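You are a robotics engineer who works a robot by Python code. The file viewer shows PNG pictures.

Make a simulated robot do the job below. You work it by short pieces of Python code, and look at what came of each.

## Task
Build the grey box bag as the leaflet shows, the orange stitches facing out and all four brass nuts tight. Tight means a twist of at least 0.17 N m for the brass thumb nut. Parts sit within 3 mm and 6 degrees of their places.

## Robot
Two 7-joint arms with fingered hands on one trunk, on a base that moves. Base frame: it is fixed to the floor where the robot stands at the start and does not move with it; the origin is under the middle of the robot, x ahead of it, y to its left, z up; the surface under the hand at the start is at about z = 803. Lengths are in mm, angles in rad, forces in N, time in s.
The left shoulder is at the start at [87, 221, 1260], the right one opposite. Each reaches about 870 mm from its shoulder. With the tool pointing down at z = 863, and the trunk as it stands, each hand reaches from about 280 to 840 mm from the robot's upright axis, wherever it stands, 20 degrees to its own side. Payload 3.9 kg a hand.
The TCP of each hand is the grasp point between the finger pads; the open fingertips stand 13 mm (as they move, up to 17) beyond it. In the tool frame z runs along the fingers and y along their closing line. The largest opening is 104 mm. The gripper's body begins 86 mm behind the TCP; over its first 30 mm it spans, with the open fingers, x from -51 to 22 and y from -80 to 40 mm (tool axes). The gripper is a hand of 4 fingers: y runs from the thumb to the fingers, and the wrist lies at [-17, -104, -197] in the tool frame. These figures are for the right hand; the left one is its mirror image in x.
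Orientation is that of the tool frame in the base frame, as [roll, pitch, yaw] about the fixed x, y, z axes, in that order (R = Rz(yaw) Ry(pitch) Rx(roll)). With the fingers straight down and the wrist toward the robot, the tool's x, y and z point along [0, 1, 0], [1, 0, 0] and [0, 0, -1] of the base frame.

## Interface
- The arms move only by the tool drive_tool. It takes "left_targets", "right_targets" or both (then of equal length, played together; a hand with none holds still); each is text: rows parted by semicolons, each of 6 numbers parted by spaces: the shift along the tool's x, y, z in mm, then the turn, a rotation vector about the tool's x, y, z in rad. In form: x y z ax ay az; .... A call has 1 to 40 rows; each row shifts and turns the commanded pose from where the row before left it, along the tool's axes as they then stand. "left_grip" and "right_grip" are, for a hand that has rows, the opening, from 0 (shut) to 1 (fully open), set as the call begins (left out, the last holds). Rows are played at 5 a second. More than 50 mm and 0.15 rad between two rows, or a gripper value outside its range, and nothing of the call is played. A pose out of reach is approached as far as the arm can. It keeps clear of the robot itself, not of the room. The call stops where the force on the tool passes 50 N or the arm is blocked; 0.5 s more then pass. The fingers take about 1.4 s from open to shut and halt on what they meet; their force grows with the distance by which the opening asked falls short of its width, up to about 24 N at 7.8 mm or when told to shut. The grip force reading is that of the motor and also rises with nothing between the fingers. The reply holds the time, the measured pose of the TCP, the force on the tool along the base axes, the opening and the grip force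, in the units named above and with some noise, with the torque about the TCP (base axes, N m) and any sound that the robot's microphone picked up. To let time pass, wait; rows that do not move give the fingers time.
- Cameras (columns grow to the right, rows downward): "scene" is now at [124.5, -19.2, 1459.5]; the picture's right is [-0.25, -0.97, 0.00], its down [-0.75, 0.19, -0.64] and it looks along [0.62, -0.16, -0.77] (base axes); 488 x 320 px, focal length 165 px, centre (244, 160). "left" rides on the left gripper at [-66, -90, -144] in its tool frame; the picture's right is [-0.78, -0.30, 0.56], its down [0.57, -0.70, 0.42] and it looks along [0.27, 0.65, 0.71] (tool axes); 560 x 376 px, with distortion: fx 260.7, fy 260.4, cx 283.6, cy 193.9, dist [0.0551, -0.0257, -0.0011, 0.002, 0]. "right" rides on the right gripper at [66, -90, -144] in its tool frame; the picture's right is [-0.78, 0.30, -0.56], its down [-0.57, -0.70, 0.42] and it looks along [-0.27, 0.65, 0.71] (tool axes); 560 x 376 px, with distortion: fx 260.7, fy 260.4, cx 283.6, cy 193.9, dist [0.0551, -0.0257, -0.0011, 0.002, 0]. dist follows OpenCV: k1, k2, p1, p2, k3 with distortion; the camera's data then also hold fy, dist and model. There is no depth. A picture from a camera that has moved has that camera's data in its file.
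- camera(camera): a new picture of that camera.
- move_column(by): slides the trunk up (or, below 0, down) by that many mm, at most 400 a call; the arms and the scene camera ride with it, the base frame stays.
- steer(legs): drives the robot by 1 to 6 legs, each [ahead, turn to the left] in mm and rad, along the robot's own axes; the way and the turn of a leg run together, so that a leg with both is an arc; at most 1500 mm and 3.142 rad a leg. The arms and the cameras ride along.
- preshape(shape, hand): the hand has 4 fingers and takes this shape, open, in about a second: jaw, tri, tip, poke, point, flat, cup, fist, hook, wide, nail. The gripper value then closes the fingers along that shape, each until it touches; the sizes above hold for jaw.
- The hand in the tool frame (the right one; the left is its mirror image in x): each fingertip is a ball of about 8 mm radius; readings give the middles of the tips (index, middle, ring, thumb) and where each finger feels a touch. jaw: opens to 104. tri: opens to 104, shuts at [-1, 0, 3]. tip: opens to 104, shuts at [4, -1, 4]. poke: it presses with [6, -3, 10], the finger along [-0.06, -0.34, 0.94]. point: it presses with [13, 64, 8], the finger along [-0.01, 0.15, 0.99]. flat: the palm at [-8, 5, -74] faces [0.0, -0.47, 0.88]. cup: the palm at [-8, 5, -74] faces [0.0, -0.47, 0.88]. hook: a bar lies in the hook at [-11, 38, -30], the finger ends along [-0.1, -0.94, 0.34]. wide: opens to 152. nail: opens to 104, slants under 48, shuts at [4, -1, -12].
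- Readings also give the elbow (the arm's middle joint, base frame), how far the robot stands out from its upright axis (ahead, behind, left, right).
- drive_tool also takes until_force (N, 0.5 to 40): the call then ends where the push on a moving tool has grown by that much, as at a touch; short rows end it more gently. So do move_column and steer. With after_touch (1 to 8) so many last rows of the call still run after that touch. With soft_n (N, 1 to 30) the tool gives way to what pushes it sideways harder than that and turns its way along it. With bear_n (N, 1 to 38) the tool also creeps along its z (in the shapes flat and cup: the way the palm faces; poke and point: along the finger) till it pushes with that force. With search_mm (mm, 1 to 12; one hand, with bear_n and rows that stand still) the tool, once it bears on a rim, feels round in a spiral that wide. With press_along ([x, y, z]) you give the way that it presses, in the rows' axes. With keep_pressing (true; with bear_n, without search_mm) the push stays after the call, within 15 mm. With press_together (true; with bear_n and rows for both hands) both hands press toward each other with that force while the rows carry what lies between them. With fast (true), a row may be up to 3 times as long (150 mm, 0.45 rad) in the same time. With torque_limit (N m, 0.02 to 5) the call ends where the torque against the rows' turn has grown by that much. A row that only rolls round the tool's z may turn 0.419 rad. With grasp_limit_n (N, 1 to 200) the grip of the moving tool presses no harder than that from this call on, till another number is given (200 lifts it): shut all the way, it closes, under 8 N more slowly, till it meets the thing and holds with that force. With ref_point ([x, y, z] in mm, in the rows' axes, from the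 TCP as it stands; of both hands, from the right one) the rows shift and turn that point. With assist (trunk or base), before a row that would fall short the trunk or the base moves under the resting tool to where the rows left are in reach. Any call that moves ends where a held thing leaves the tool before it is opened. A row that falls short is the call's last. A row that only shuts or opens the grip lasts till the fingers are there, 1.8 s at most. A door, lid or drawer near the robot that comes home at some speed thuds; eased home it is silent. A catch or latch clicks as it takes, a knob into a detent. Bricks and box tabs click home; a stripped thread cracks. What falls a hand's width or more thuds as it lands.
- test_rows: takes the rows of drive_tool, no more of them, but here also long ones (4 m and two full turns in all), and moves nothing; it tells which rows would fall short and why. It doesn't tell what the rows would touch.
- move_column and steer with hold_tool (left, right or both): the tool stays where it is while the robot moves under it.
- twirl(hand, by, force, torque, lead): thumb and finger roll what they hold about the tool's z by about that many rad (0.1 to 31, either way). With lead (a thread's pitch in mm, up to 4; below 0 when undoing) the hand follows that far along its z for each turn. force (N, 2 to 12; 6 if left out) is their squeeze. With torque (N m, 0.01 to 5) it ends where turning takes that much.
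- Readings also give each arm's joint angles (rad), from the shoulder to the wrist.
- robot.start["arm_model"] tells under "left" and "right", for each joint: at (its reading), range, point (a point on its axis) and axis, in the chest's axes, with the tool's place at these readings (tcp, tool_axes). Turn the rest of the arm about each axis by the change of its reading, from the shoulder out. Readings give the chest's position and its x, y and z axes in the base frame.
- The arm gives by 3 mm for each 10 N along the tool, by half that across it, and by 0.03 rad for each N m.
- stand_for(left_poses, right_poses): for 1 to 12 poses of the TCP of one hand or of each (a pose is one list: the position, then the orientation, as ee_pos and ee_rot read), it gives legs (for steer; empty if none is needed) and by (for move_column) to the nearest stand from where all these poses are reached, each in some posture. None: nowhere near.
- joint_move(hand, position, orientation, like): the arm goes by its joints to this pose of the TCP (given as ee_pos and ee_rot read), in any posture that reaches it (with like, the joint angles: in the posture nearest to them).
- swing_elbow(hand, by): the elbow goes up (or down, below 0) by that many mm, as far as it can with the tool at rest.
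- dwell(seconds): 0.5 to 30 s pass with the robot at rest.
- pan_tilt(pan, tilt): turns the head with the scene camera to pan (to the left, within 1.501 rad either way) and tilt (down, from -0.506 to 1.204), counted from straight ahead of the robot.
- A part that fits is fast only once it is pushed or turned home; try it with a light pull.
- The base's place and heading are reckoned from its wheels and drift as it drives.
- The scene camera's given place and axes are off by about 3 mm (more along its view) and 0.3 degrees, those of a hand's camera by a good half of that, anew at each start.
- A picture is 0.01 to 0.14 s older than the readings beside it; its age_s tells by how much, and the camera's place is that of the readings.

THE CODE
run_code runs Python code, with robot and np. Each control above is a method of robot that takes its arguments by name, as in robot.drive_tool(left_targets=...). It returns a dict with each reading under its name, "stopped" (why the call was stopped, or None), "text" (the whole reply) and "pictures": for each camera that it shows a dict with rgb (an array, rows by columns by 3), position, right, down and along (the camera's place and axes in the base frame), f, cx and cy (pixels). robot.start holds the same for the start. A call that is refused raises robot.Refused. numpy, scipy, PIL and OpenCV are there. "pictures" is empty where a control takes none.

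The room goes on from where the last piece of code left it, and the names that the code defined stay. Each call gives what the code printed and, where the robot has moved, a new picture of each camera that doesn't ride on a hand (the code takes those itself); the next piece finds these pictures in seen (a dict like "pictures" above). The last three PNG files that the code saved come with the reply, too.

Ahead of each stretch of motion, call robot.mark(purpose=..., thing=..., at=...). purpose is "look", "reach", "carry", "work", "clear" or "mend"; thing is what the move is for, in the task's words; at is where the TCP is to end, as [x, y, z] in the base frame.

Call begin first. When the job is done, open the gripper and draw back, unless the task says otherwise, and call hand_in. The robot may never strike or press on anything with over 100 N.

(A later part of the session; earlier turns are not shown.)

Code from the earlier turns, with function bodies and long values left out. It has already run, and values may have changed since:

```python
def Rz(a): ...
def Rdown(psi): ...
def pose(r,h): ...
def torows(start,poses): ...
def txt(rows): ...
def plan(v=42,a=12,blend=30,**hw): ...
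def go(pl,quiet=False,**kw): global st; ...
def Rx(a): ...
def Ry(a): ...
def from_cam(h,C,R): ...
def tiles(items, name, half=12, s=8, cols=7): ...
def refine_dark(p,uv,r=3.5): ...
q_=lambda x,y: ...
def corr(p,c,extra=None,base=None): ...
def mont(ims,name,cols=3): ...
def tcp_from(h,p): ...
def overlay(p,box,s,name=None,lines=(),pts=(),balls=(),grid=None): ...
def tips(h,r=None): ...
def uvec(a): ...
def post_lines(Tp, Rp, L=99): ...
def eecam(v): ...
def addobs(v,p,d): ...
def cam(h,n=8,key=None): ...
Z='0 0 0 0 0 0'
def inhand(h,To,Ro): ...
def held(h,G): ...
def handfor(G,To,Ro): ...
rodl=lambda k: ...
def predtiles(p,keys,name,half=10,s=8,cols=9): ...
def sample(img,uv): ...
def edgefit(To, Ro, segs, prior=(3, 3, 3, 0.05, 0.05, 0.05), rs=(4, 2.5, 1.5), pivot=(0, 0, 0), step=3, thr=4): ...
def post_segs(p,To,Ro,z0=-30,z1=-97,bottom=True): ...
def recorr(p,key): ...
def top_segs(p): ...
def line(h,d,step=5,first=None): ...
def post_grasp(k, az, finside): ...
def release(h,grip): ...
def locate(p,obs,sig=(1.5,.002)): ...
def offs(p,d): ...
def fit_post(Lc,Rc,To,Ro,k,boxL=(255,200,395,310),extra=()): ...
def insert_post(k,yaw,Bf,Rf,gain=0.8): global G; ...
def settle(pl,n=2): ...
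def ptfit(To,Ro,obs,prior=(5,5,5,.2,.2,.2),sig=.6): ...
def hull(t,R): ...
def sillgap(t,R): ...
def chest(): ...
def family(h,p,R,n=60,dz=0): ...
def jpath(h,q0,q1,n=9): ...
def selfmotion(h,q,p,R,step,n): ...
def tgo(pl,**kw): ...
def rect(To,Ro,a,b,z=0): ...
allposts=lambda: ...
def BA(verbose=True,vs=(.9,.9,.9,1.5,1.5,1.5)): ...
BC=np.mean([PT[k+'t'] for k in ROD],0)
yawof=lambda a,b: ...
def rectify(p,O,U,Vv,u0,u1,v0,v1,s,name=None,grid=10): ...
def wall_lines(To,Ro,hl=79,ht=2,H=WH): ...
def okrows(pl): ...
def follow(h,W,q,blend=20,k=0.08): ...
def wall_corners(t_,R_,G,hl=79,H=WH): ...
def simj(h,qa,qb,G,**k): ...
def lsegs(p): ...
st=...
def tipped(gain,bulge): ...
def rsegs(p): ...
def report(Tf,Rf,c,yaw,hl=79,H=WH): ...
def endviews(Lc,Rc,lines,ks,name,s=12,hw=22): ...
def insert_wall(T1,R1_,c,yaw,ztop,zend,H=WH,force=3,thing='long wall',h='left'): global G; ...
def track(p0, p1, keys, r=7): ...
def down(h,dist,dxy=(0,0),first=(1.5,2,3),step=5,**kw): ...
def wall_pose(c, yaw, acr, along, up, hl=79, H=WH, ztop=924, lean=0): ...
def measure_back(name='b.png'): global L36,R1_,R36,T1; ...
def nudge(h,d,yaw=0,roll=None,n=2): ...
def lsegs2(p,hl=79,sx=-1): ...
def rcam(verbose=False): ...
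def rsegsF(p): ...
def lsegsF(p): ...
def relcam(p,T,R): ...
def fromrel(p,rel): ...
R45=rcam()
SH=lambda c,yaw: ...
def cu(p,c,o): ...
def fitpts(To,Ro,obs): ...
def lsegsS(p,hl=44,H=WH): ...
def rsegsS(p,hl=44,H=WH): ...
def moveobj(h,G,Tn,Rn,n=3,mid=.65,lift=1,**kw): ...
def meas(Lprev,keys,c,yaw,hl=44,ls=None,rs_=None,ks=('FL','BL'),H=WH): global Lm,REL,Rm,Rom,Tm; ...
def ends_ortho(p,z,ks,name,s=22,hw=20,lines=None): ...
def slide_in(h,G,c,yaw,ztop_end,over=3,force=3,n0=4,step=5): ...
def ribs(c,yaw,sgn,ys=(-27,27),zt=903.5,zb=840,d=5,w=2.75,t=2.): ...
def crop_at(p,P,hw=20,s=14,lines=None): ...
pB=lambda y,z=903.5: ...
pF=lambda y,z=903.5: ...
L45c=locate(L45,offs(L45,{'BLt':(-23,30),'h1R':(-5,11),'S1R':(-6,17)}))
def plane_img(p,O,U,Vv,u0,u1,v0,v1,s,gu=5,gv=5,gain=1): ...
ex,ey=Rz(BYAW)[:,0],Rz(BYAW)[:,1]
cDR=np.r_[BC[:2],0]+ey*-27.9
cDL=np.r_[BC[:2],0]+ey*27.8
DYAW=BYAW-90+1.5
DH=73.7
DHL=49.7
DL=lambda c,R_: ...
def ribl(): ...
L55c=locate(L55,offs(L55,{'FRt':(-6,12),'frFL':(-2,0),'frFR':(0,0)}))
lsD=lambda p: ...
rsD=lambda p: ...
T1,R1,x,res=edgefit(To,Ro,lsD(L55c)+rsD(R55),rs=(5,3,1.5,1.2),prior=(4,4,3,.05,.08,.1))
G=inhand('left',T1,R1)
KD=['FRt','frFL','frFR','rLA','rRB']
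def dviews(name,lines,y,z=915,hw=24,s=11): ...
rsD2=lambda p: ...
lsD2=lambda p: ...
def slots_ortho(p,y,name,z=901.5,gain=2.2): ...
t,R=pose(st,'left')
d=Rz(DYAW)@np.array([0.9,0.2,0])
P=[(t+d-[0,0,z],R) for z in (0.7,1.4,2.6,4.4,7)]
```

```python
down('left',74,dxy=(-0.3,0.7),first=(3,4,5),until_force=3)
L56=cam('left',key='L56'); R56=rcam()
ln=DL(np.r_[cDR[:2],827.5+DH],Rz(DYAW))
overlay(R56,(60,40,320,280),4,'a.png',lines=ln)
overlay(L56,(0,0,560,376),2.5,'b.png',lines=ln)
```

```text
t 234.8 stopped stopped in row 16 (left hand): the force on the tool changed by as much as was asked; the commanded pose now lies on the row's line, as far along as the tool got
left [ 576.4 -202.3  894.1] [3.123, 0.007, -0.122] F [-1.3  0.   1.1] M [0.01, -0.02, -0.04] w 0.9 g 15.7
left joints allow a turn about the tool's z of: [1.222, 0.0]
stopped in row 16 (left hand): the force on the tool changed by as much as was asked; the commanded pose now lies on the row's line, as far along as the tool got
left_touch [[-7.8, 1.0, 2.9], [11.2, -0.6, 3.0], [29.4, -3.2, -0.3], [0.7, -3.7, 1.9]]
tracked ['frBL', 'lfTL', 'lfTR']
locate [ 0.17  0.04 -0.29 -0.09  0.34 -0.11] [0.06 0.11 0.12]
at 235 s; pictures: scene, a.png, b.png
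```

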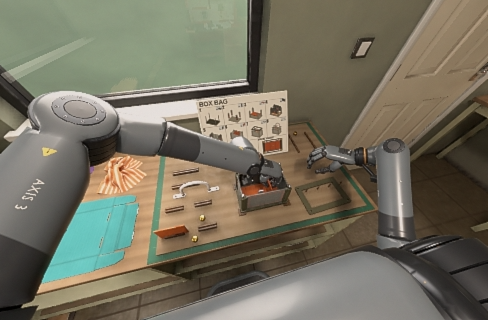

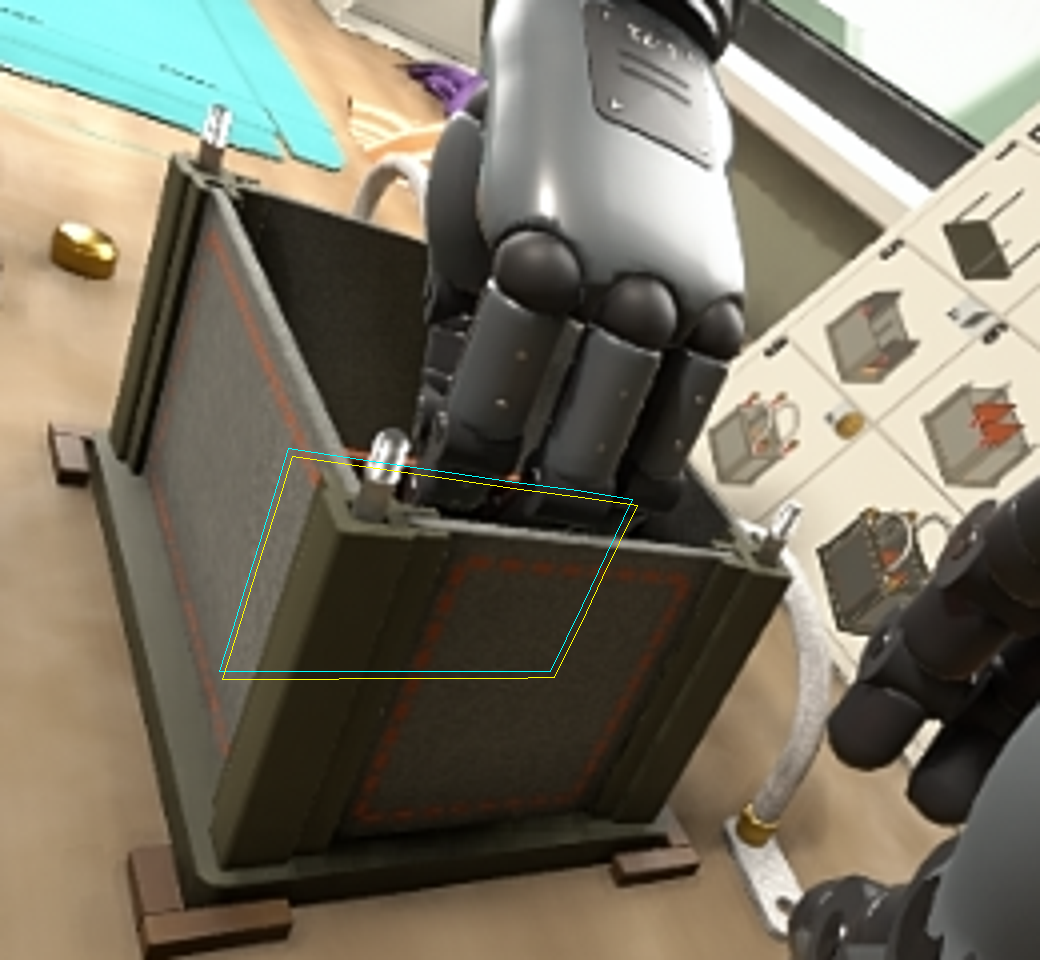

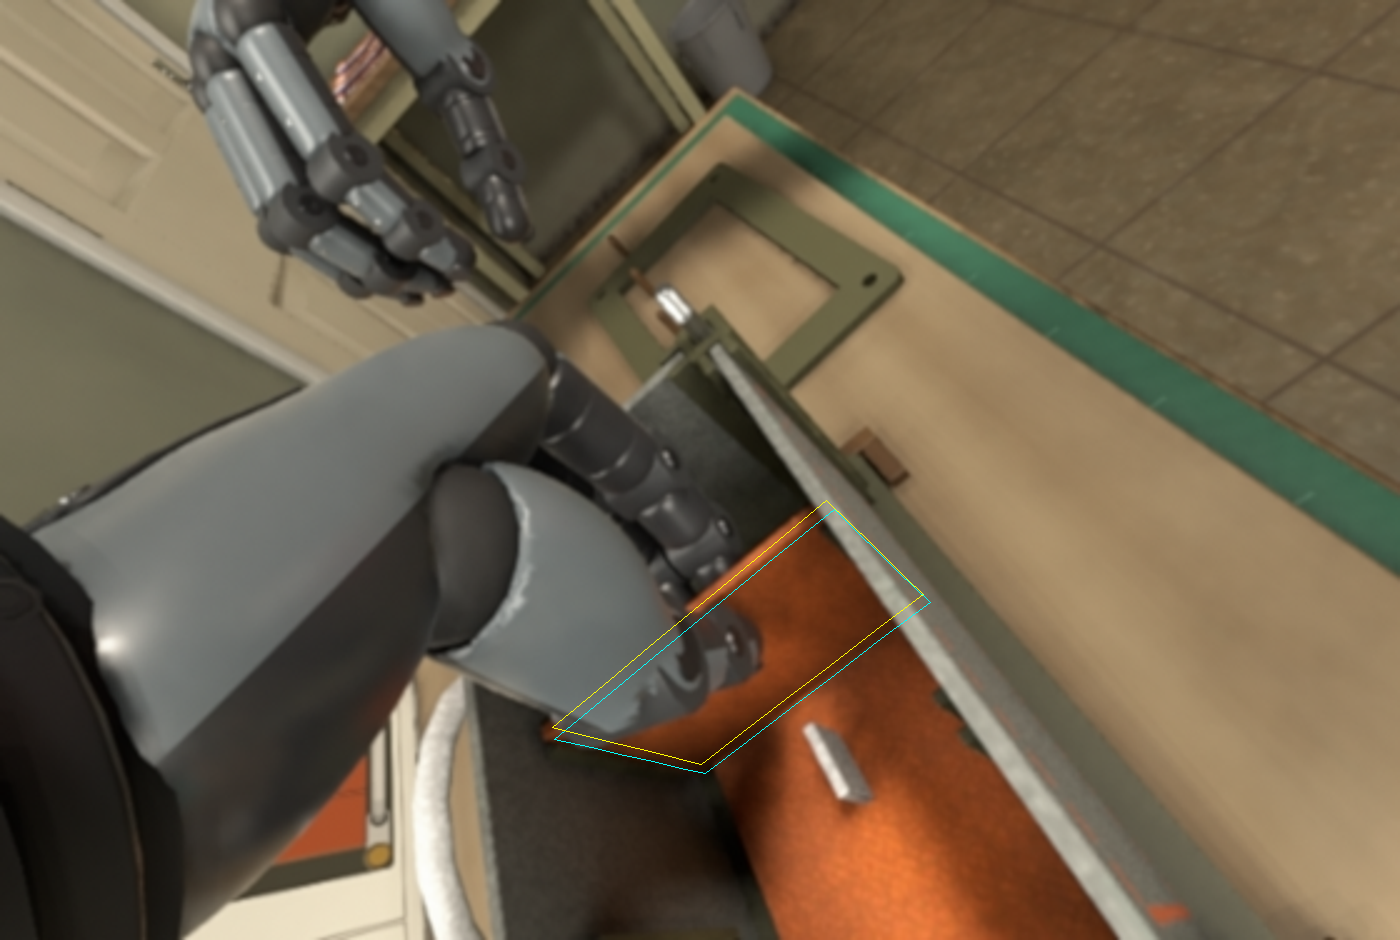

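```python
robot.mark(purpose='work',thing='orange divider',at=[576.4,-202.3,892])
t,R=pose(st,'left')
go(settle({'left_targets':txt(torows((t,R),[(t-[0,0,z],R) for z in (1.2,2.4,3.6)]))},2),until_force=6)
L57=cam('left'); R57=rcam()
mont([crop_at(p,np.r_[BC[:2],901]-28*ey-30*ex,16,14,ln) for p in (R56,R57)]+[crop_at(p,np.r_[BC[:2],901]-28*ey+45*ex,16,14,ln) for p in (L56,L57)],'a.png',2)
```

```text
t 236.0 stopped None
left [ 576.5 -202.5  893.6] [3.123, 0.005, -0.122] F [-1.1  1.7  6.9] M [0.02, 0.01, 0.02] w 0.9 g 16.1
left joints allow a turn about the tool's z of: [1.222, 0.0]
left_mean force [-0.71, 0.58, 6.41]
left_touch [[-9.1, 1.7, 2.8], [11.1, -0.9, 2.6], [29.3, -3.0, 0.6], [1.2, -3.6, 2.4]]
tracked ['BRt', 'frBL', 'lfTL', 'lfTR']
locate [ 0.03  0.16 -0.04 -0.06  0.05  0.18] [0.5  0.29 0.13 0.21]
at 236 s; pictures: scene, a.png
```

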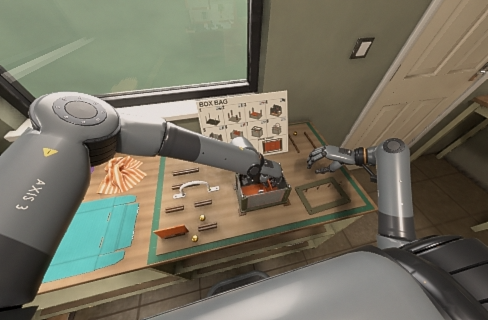

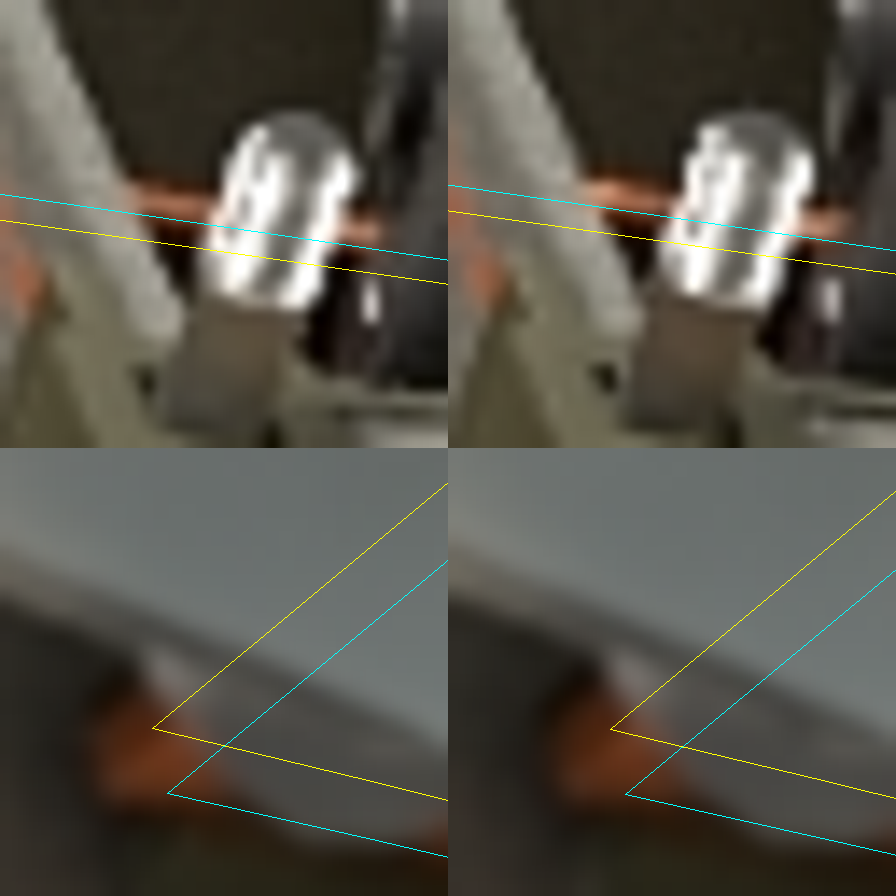

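```python
robot.mark(purpose='clear',thing='orange divider',at=[576,-202,975])
t,R=pose(st,'left')
go({'left_targets':txt(torows((t,R),[(t+[0,0,2.5],R)]*4))},left_grip=0.22,quiet=True)
t,R=pose(st,'left')
D2c=np.array([506.0,183.0,886.5]); Dyaw=-1.5
Rg=Rdown(Dyaw-180-3); tg=D2c+Rz(Dyaw-180)@[-0.5,-7,-9]
robot.mark(purpose='reach',thing='second orange divider',at=tg.tolist())
pl=settle(plan(left=[(t+[0,0,85],R),(np.array([545,-20,995.]),Rdown(-140)),(tg+[0,0,85],Rg),(tg+[0,0,30],Rg)],blend=22),3)
tgo(pl)
L58=cam('left',key='L58'); R58=rcam()
ln=DL(D2c,Rz(Dyaw))
overlay(L58,(150,150,450,376),4,'a.png',lines=ln)
overlay(R58,(0,0,320,280),4,'b.png',lines=ln+DL(np.r_[cDR[:2],903.5],Rz(DYAW))+ribl())
```

```text
t 241.5 stopped None
left [507.3 188.8 907.2] [3.138, -0.001, -1.655] F [ 0.5 -0.4  0.1] M [0.0, 0.01, -0.03] w 24.0 g 0.1
left joints allow a turn about the tool's z of: [1.745, -1.92]
left_mean force [0.44, -0.31, 0.0]
tracked ['frBL', 'lfTL', 'lfTR']
locate [ 0.11 -0.03 -0.25 -0.09  0.22 -0.02] [0.04 0.07 0.1 ]
at 242 s; pictures: scene, a.png, b.png
```

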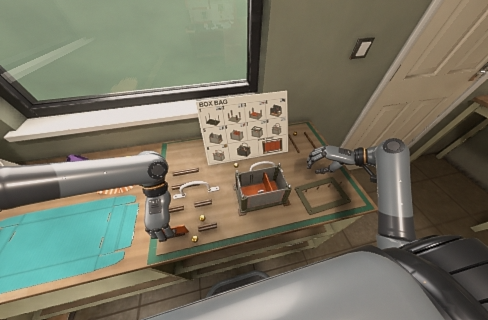

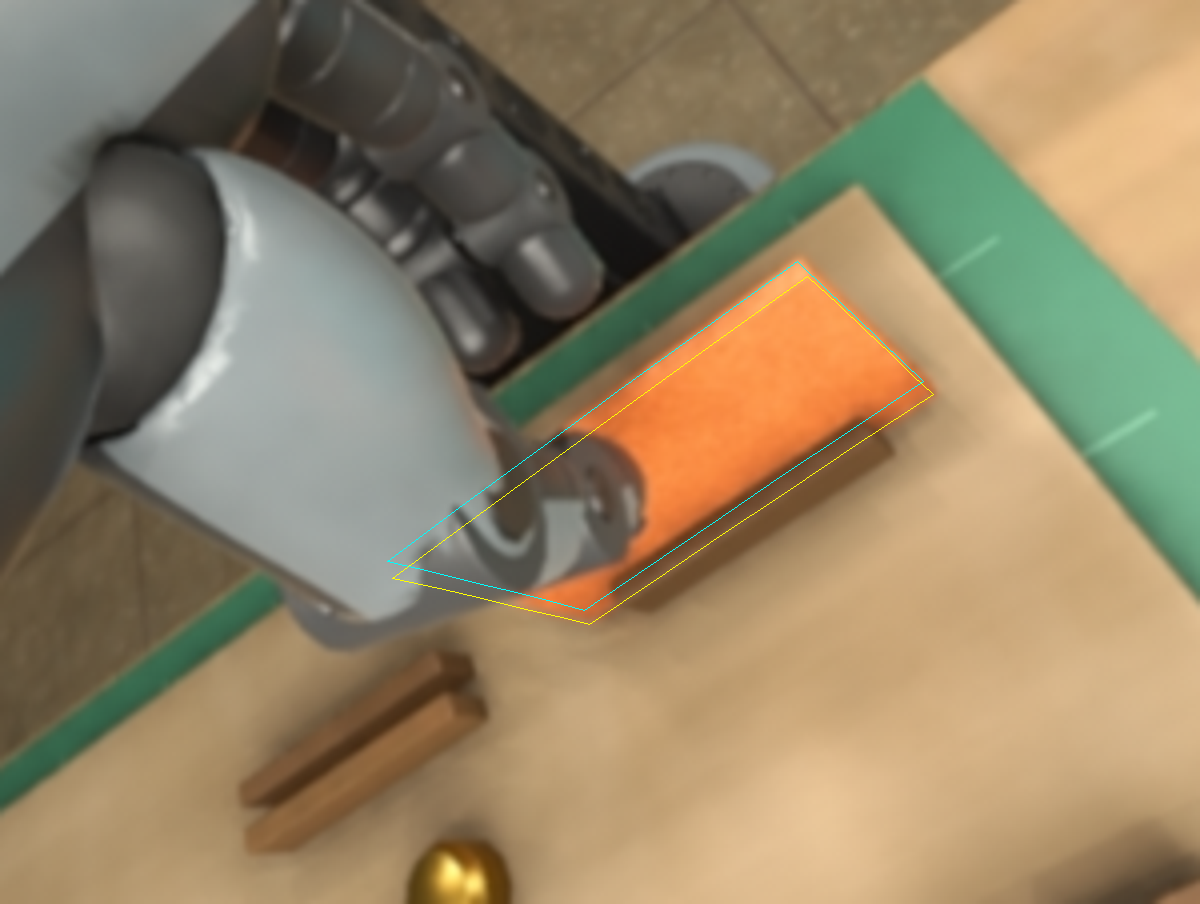

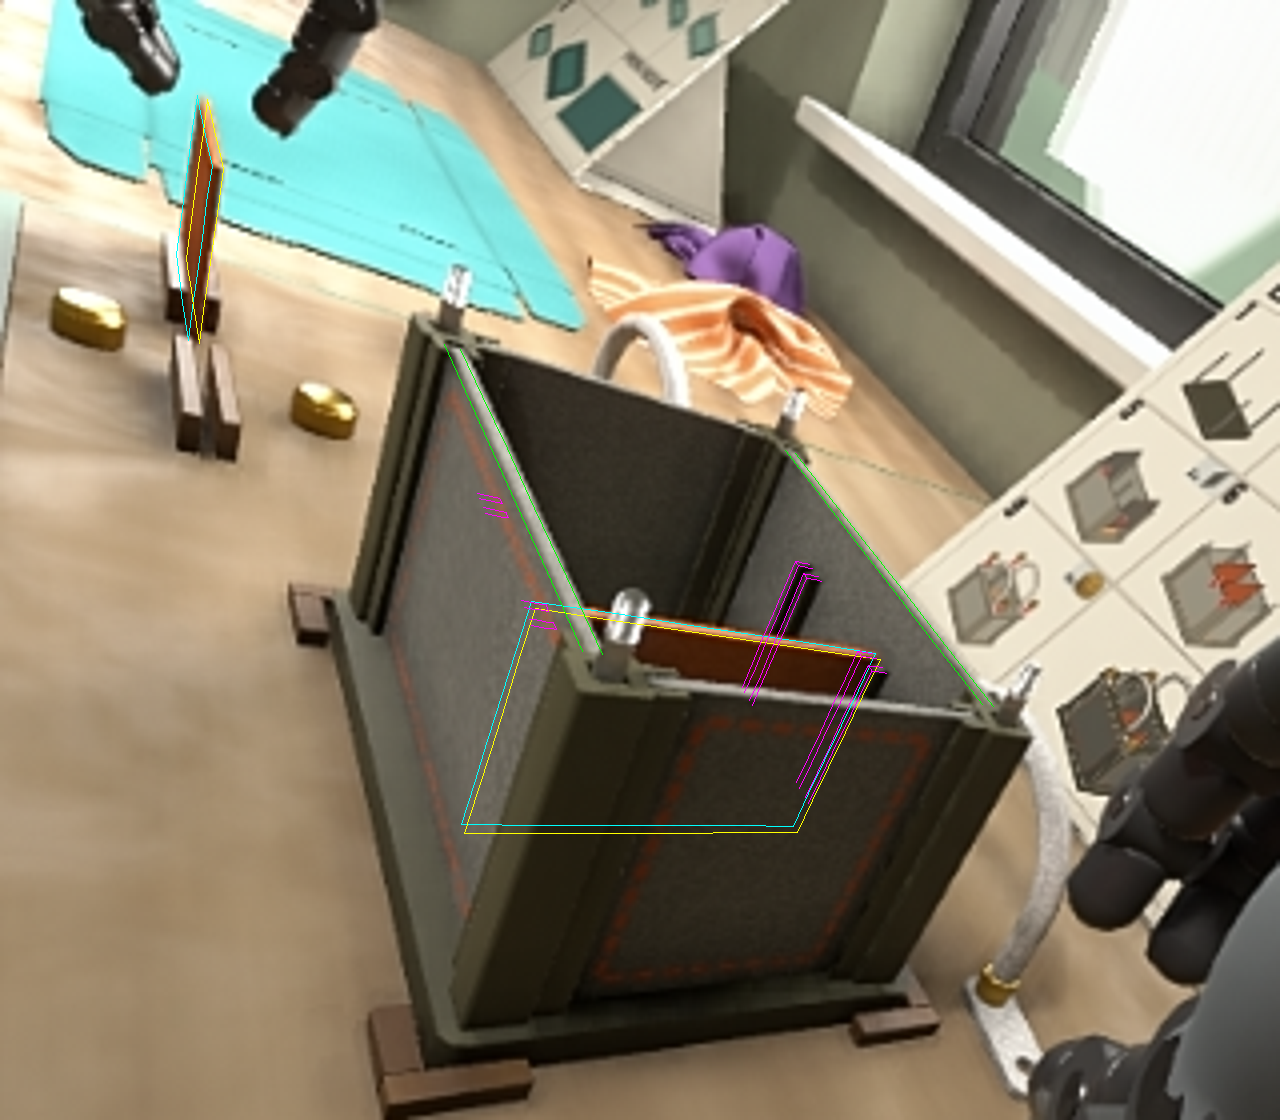

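```python
mont([overlay(R45,(130,200,230,260),10),overlay(L45c,(440,100,560,220),8)],'a.png',1)
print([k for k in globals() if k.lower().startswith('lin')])
```

```text
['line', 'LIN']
at 242 s; pictures: a.png
```

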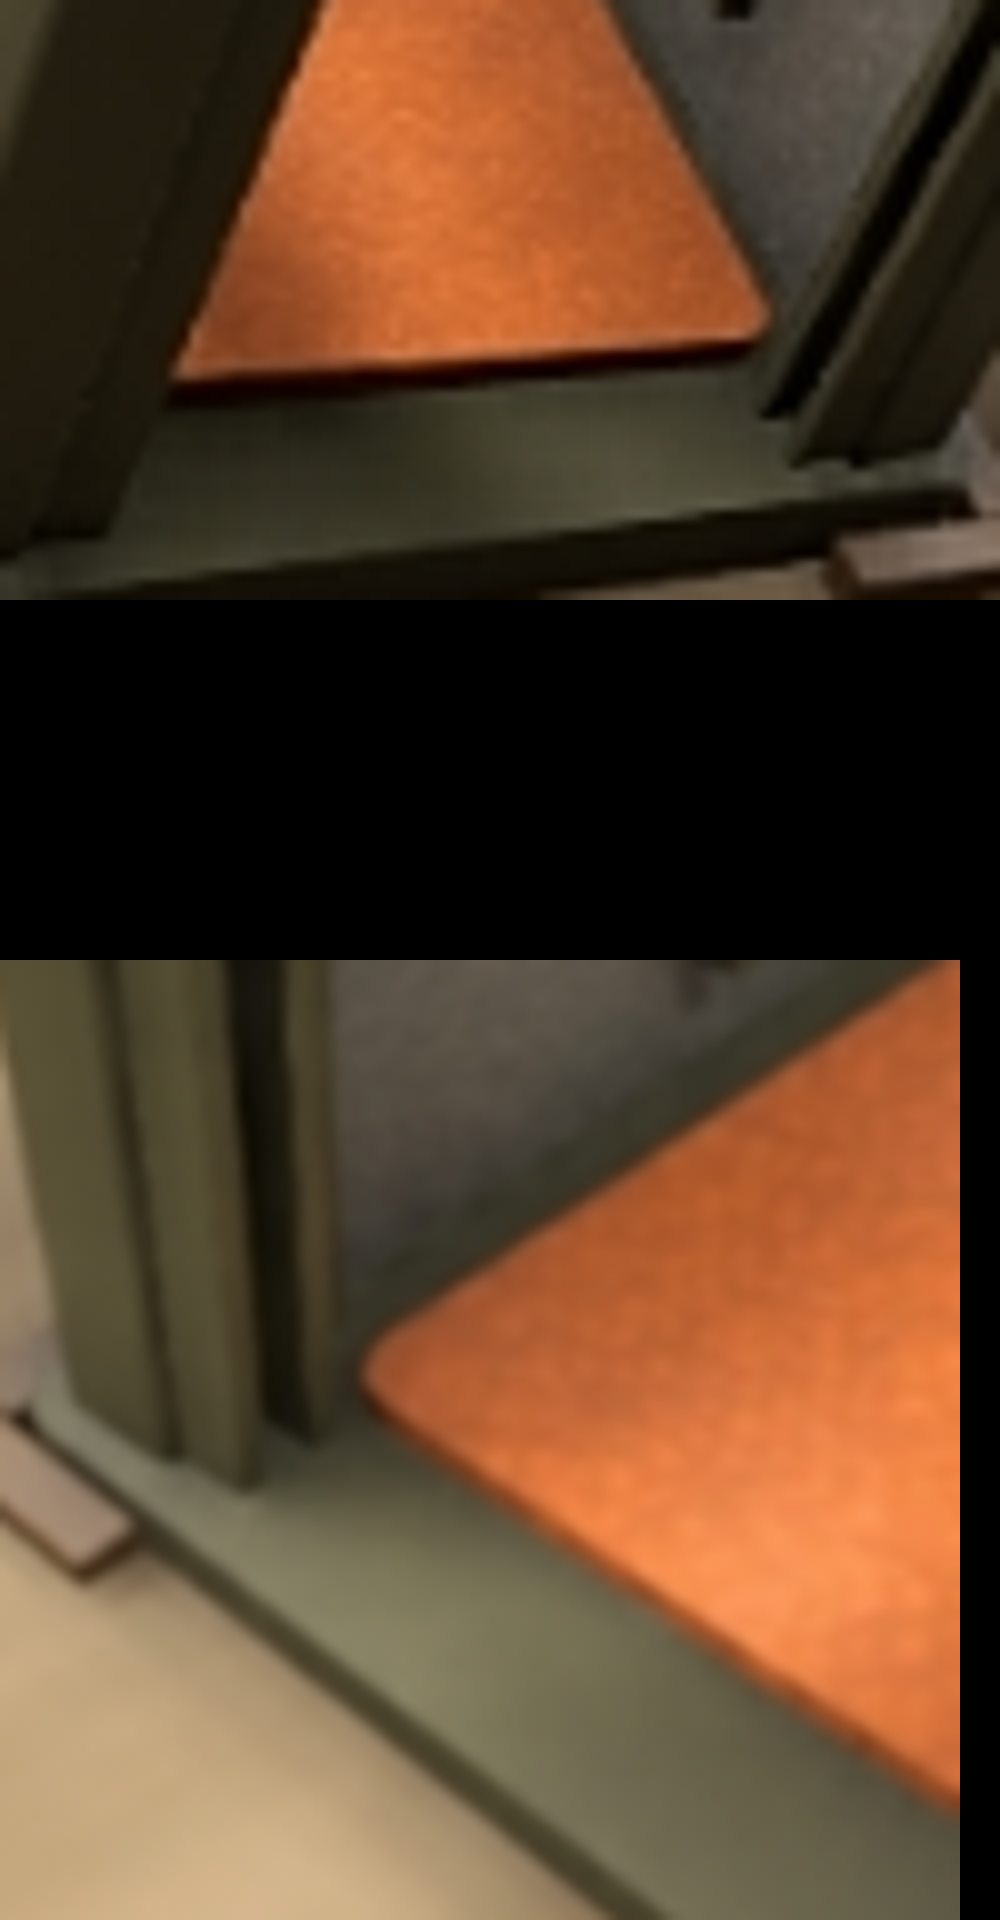

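```python
tg=D2c+Rz(Dyaw-180)@[-0.5,-7,-9]+[-.5,.5,0]
tgo(settle(plan(left=[(tg,Rg)],v=14,a=6),1),until_force=4)
go({'left_targets':Z},left_grip=0,grasp_limit_n=16)
t,R=pose(st,'left')
G=inhand('left',D2c+[-.3,.3,0],Rz(Dyaw-180+3.5)); print(G[0])
th,Rh=handfor(G,np.r_[cDL[:2],924+10+DH],Rz(DYAW))
robot.mark(purpose='carry',thing='second orange divider',at=(th-[0,0,105]).tolist())
tgo({'left_targets':txt(torows((t,R),[(t+[0,0,d],R) for d in (3,8,16,28)]))},quiet=True)
pl=settle(plan(left=[(t+[0,0,90],R),(np.array([545,40,1033.]),Rdown(-140)),(np.array([574,-85,1035.]),Rz(-10)@Rh),(th+[0,0,27],Rh),(th,Rh)],blend=30),4)
tgo(pl)
L59=cam('left',key='L59'); R59=rcam()
To,Ro=held('left',G)
T1,R1,x,res=edgefit(To,Ro,lsD(L59)+rsD(R59),rs=(5,3,1.5,1.2),prior=(4,4,3,.05,.08,.1)); print(res); report(T1,R1,cDL,DYAW,hl=DHL,H=DH)
ln=DL(T1,R1)+ribl()
overlay(L59,(210,120,470,376),4.5,'a.png',lines=ln)
overlay(R59,(100,0,290,200),5,'b.png',lines=ln)
predtiles(L59,['FRt','BRt','FLt','BLt','frFL','frFR','frBL'],'c.png',half=10,s=8,cols=7)
```

```text
t 243.2 stopped None
left [505.4 191.3 878.5] [3.138, -0.004, -1.646] F [ 0.  -0.2  0. ] M [0.02, 0.01, -0.01] w 24.0 g 0.1
left joints allow a turn about the tool's z of: [2.094, -1.745]
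t 244.7 stopped None
left [505.2 191.4 878.5] [3.138, -0.004, -1.646] F [-0.2 -0.6 -0.1] M [-0.01, 0.01, -0.07] w 0.3 g 16.4
left joints allow a turn about the tool's z of: [2.094, -1.745]
left_mean force [0.02, 0.05, 0.38]
left_touch [[-7.8, 2.2, 3.8], [10.5, 1.5, 2.7], [30.4, -0.2, 0.3], [-0.4, -2.7, 2.9]]
[ 8.07 -1.08 -7.97]
t 250.4 stopped None
left [ 579.3 -149.5  997.5] [-3.139, -0.007, -0.119] F [0.6 0.1 0.7] M [0.03, -0.01, 0.02] w 0.5 g 16.0
left joints allow a turn about the tool's z of: [2.967, 0.0]
left_mean force [-0.15, -0.05, -0.55]
left_touch [[-7.6, 3.0, 3.7], [10.2, 1.6, 3.6], [28.8, 0.0, -1.2], [1.2, -2.3, 3.8]]
tracked ['frBL', 'lfTL', 'lfTR']
locate [ 0.33  0.11 -0.18 -0.01  0.21 -0.07] [0.09 0.06 0.13]
[(9, 0.08), (9, -0.44), (14, -0.36), (18, -0.21), (33, -0.08), (25, -0.35), (15, -0.13), (21, -0.43), (7, 0.17)]
ends (across,along,up) [2.42 2.17 8.51] [3.03 2.17 8.75] rot [ 0.14  1.31 -0.35]
at 250 s; pictures: scene, a.png, b.png, c.png
```

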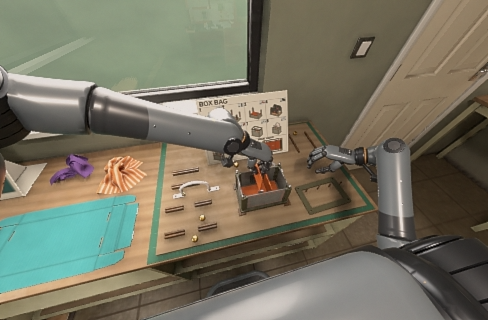

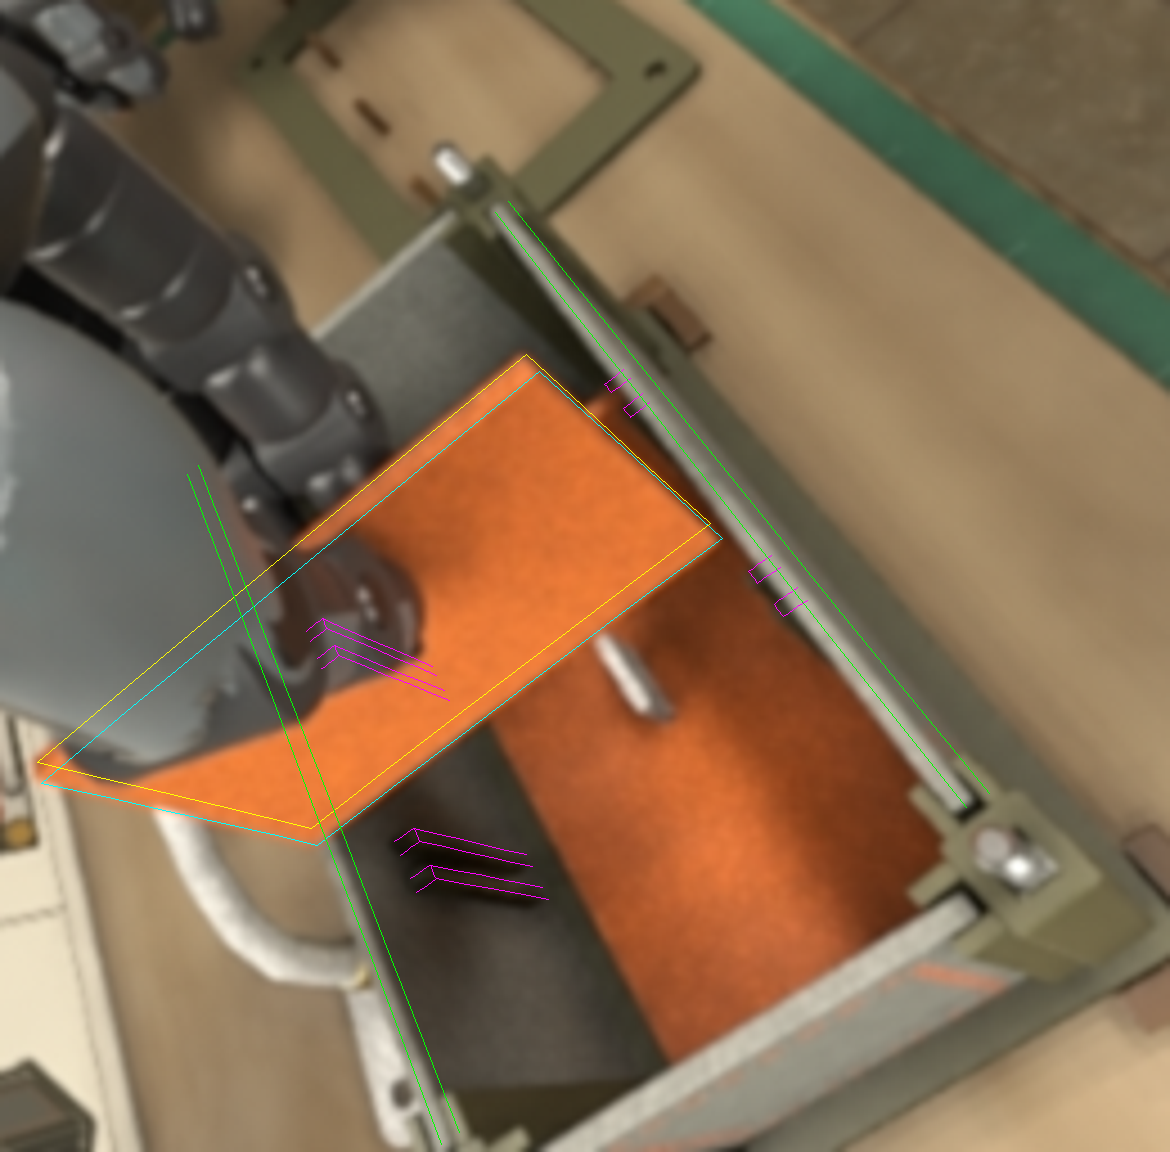

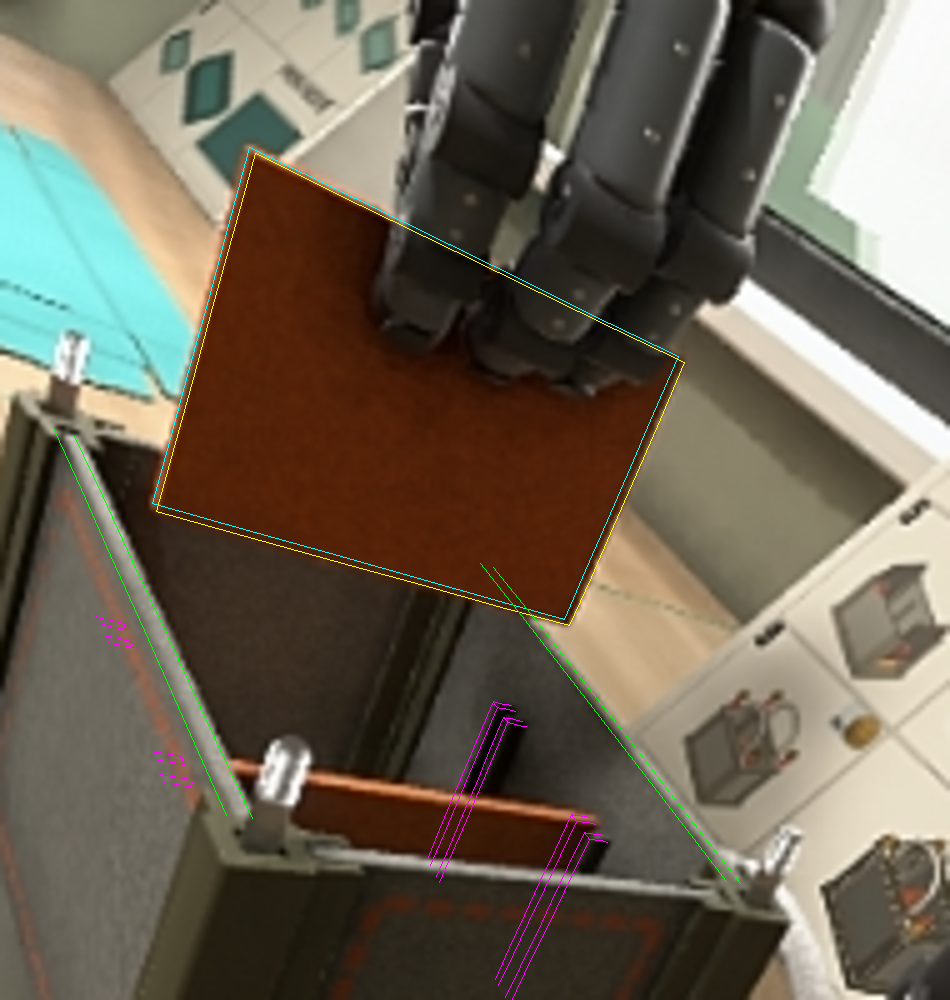

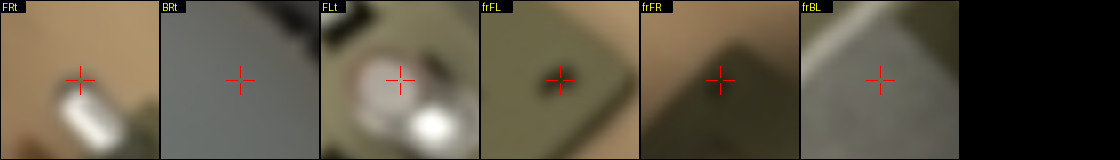

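```python
L59c=locate(L59,offs(L59,{'FRt':(-6,10),'FLt':(-11,3),'frFL':(-1,1),'frFR':(0,1)}))
T1,R1,x,res=edgefit(T1,R1,lsD(L59c)+rsD(R59),rs=(2,1.5,1.2)); report(T1,R1,cDL,DYAW,hl=DHL,H=DH)
G=inhand('left',T1,R1); REL=relcam(L59c,T1,R1)
moveobj('left',G,np.r_[cDL[:2],924+2+DH]+.5*ex,Rz(DYAW),until_force=3)
KD=['FRt','FLt','frFL','frFR']
meas(L59c,KD,cDL,DYAW,hl=DHL,H=DH,ls=lsD,rs_=rsD,ks=None)
dviews('a.png',DL(Tm,Rom)+ribl(),28)
```

```text
locate [-1.03  0.25  0.5   0.07 -0.8   0.4 ] [0.7  0.11 0.32 0.25]
ends (across,along,up) [2.59 1.84 8.28] [3.04 1.83 8.73] rot [ 0.26  1.44 -0.25]
t 251.6 stopped None
left [ 577.9 -144.6  991.4] [3.119, -0.005, -0.118] F [-0.1  0.4 -0.3] M [0.02, -0.02, 0.0] w 0.5 g 16.4
left joints allow a turn about the tool's z of: [2.967, 0.0]
left_mean force [-0.07, 0.21, 0.03]
left_touch [[-7.8, 3.4, 3.7], [10.7, 1.0, 3.4], [28.9, -0.8, -1.3], [1.5, -2.2, 3.0]]
tracked ['frBL', 'lfTL', 'lfTR']
locate [ 0.21  0.01 -0.23 -0.07  0.21 -0.03] [0.05 0.05 0.11]
tracked ['FRt', 'FLt', 'frFL', 'frFR']
locate [ 0.61 -0.36 -0.8   0.68  0.13 -1.25] [0.08 0.13 0.2  0.06]
ends (across,along,up) [-0.14  1.37  1.  ] [0.39 1.37 0.9 ] rot [-0.06  0.06 -0.3 ]
[(9, 0.22), (9, -0.24), (16, 0.12), (18, -0.04), (34, 0.01), (26, -0.12), (15, -0.0), (21, 0.01), (7, 0.25)]
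ends (across,along,up) [-0.97  1.1   2.24] [0.04 1.1  2.07] rot [-0.1  -0.   -0.58]
at 252 s; pictures: scene, a.png
```

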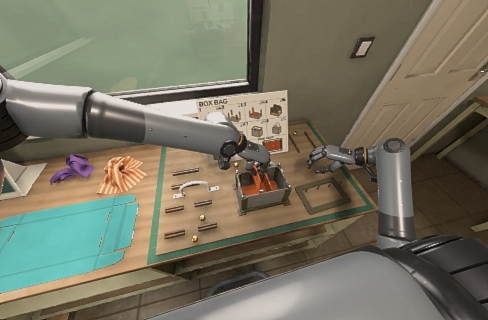

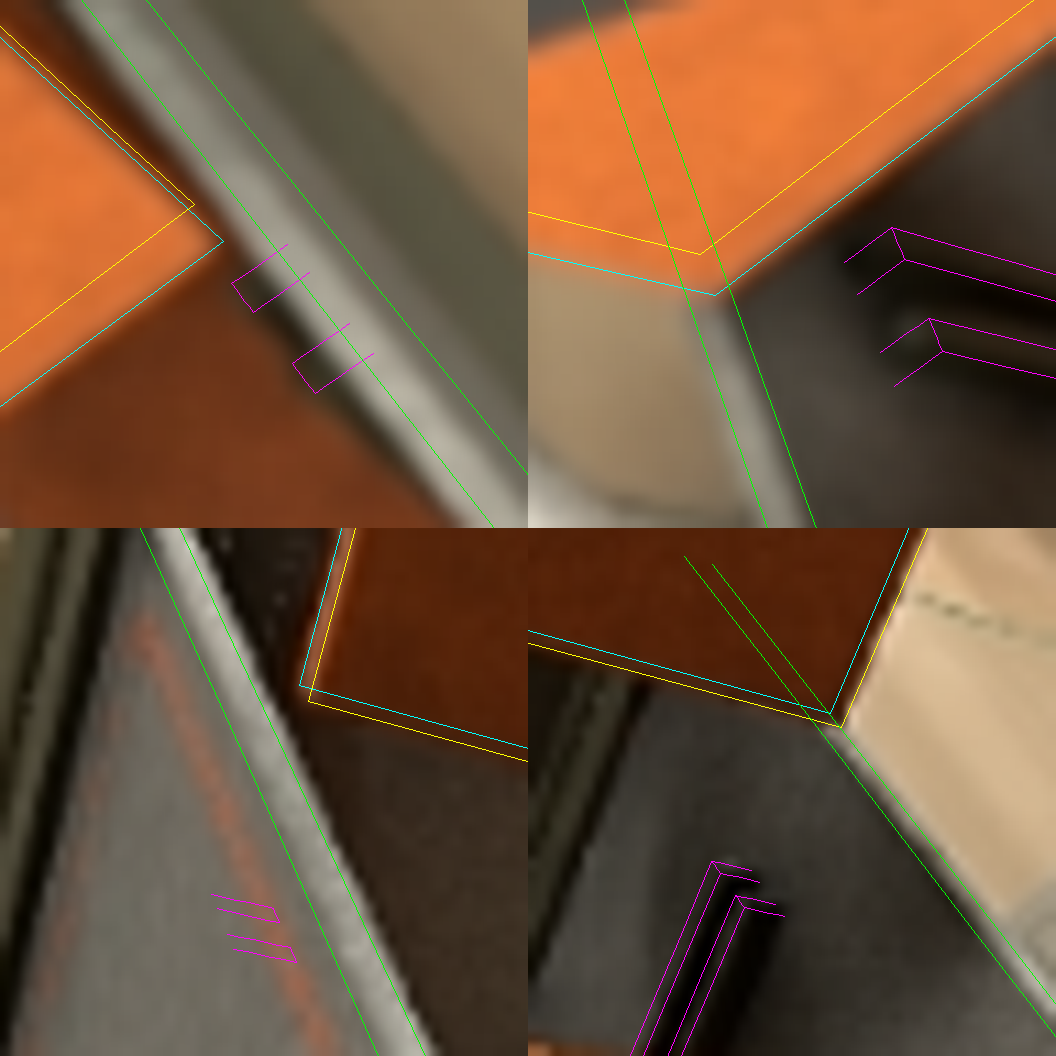

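```python
REL=relcam(Lm,Tm,Rom)
t,R=pose(st,'left'); d=Rz(DYAW)@np.array([0.4,-0.6,0]); Rn=Rz(.5)@R
P=[(t+d-[0,0,z],Rn) for z in (.5,2,5,9,14,19,22.5)]
go(settle({'left_targets':txt(torows((t,R),P))},2),until_force=2.5)
meas(Lm,KD,cDL,DYAW,hl=DHL,H=DH,ls=lsD2,rs_=rsD2,ks=None)
dviews('a.png',DL(Tm,Rom)+ribl(),28,z=903,hw=18,s=14)
slots_ortho(Lm,28,'b.png')
```

```text
t 253.6 stopped None
left [ 577.5 -145.5  970.4] [3.112, -0.003, -0.108] F [-1.   0.1 -0.4] M [0.03, 0.0, 0.03] w 0.1 g 16.6
left joints allow a turn about the tool's z of: [2.967, 0.0]
left_mean force [0.27, 0.2, 0.15]
left_touch [[-8.2, 2.9, 4.2], [11.7, 1.4, 3.4], [28.7, -1.0, -0.8], [-0.1, -1.8, 3.0]]
tracked ['frBL', 'lfTL', 'lfTR']
locate [ 0.23 -0.04 -0.31 -0.11  0.29 -0.1 ] [0.05 0.08 0.12]
tracked ['FRt', 'FLt', 'frFL', 'frFR']
locate [-0.39 -0.96 -0.1   0.45  0.99 -2.1 ] [0.2  0.1  0.43 0.18]
ends (across,along,up) [  1.45  -0.71 -17.93] [  1.56  -0.71 -18.45] rot [-0.3  -0.41 -0.06]
[(9, 0.19), (9, -0.37), (10, -0.02), (14, -0.14), (34, -0.03), (17, -0.32), (9, -0.06), (15, -0.05), (7, 0.16)]
ends (across,along,up) [  2.1   -0.81 -18.46] [  1.54  -0.81 -18.75] rot [-0.17 -0.59  0.32]
at 254 s; pictures: scene, a.png, b.png
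```

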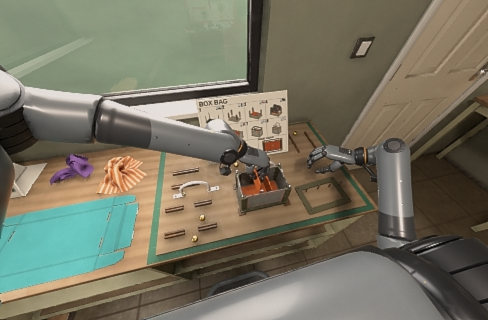

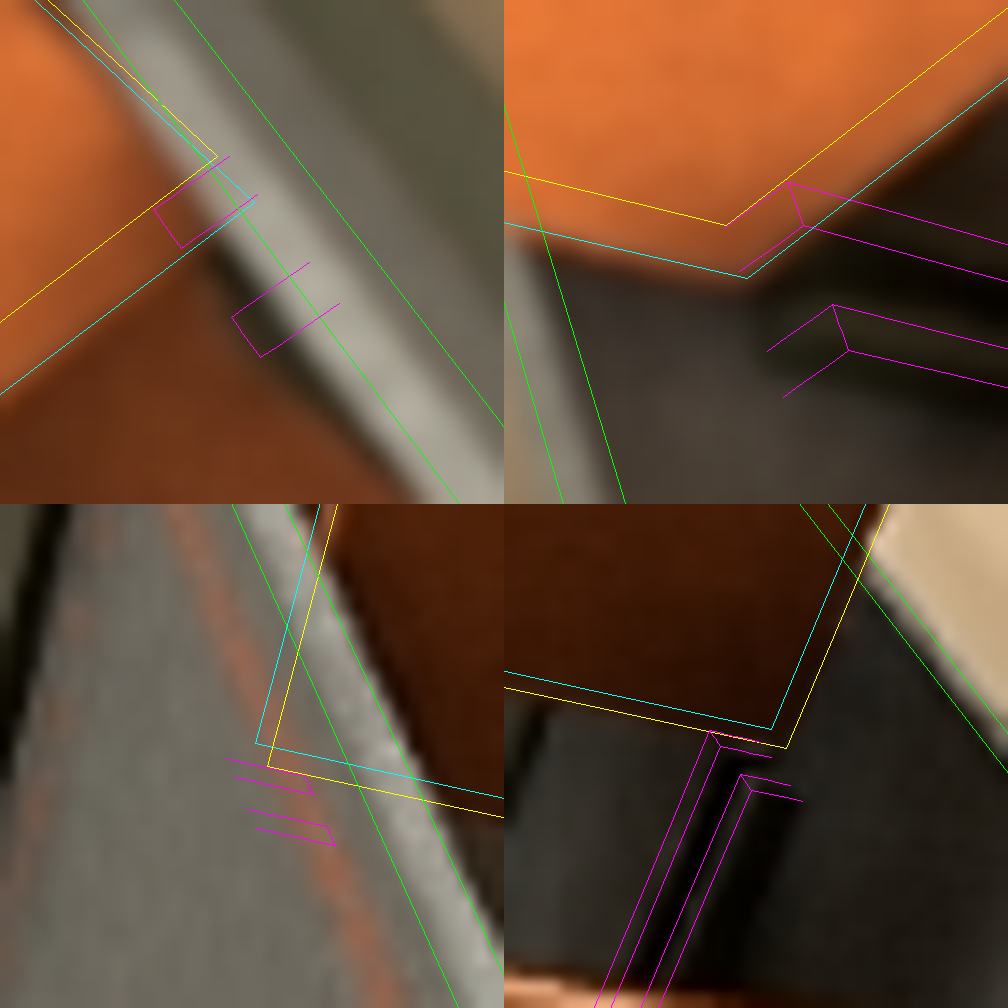

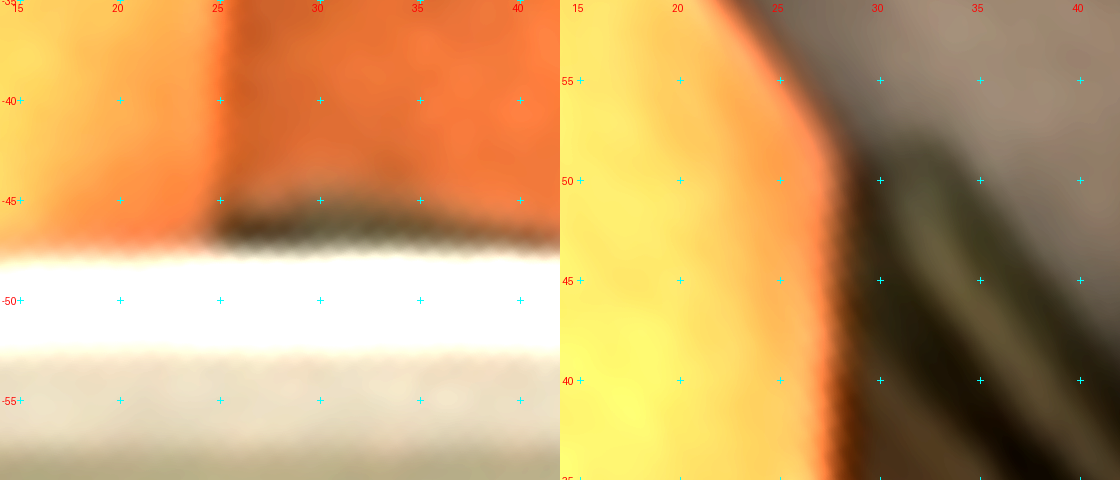

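```python
REL=relcam(Lm,Tm,Rom)
t,R=pose(st,'left'); d=Rz(DYAW)@np.array([-1.2,0.7,0])
P=[(t+d-[0,0,z],R) for z in (1.2,2.6)]
go(settle({'left_targets':txt(torows((t,R),P))},2),until_force=2)
meas(Lm,KD,cDL,DYAW,hl=DHL,H=DH,ls=lsD2,rs_=rsD2,ks=None)
slots_ortho(Lm,28,'b.png')
```

```text
t 254.6 stopped None
left [ 577.9 -145.1  968.4] [3.112, -0.003, -0.108] F [-0.1  0.  -0.3] M [0.02, 0.03, -0.02] w 0.1 g 15.7
left joints allow a turn about the tool's z of: [2.967, 0.0]
left_mean force [0.09, 0.11, -0.11]
left_touch [[-7.5, 3.0, 3.5], [11.0, 0.8, 2.5], [28.3, -0.9, -0.9], [0.2, -1.3, 2.8]]
tracked ['frBL', 'lfTL', 'lfTR']
locate [ 0.14 -0.05 -0.29  0.03  0.28 -0.12] [0.01 0.13 0.15]
tracked ['FRt', 'FLt', 'frFL', 'frFR']
locate [-0.07  0.55 -0.83  0.66  0.13 -1.14] [0.12 0.08 0.11 0.11]
ends (across,along,up) [  0.12   0.16 -21.21] [ -0.53   0.15 -21.41] rot [-0.12 -0.58  0.38]
[(9, 0.15), (7, -0.77), (11, -0.09), (14, -0.13), (34, -0.03), (16, -0.39), (9, -0.09), (13, -0.22), (7, 0.15)]
ends (across,along,up) [  0.38   0.2  -21.37] [ -0.33   0.2  -21.45] rot [-0.05 -0.73  0.41]
at 255 s; pictures: scene, b.png
```

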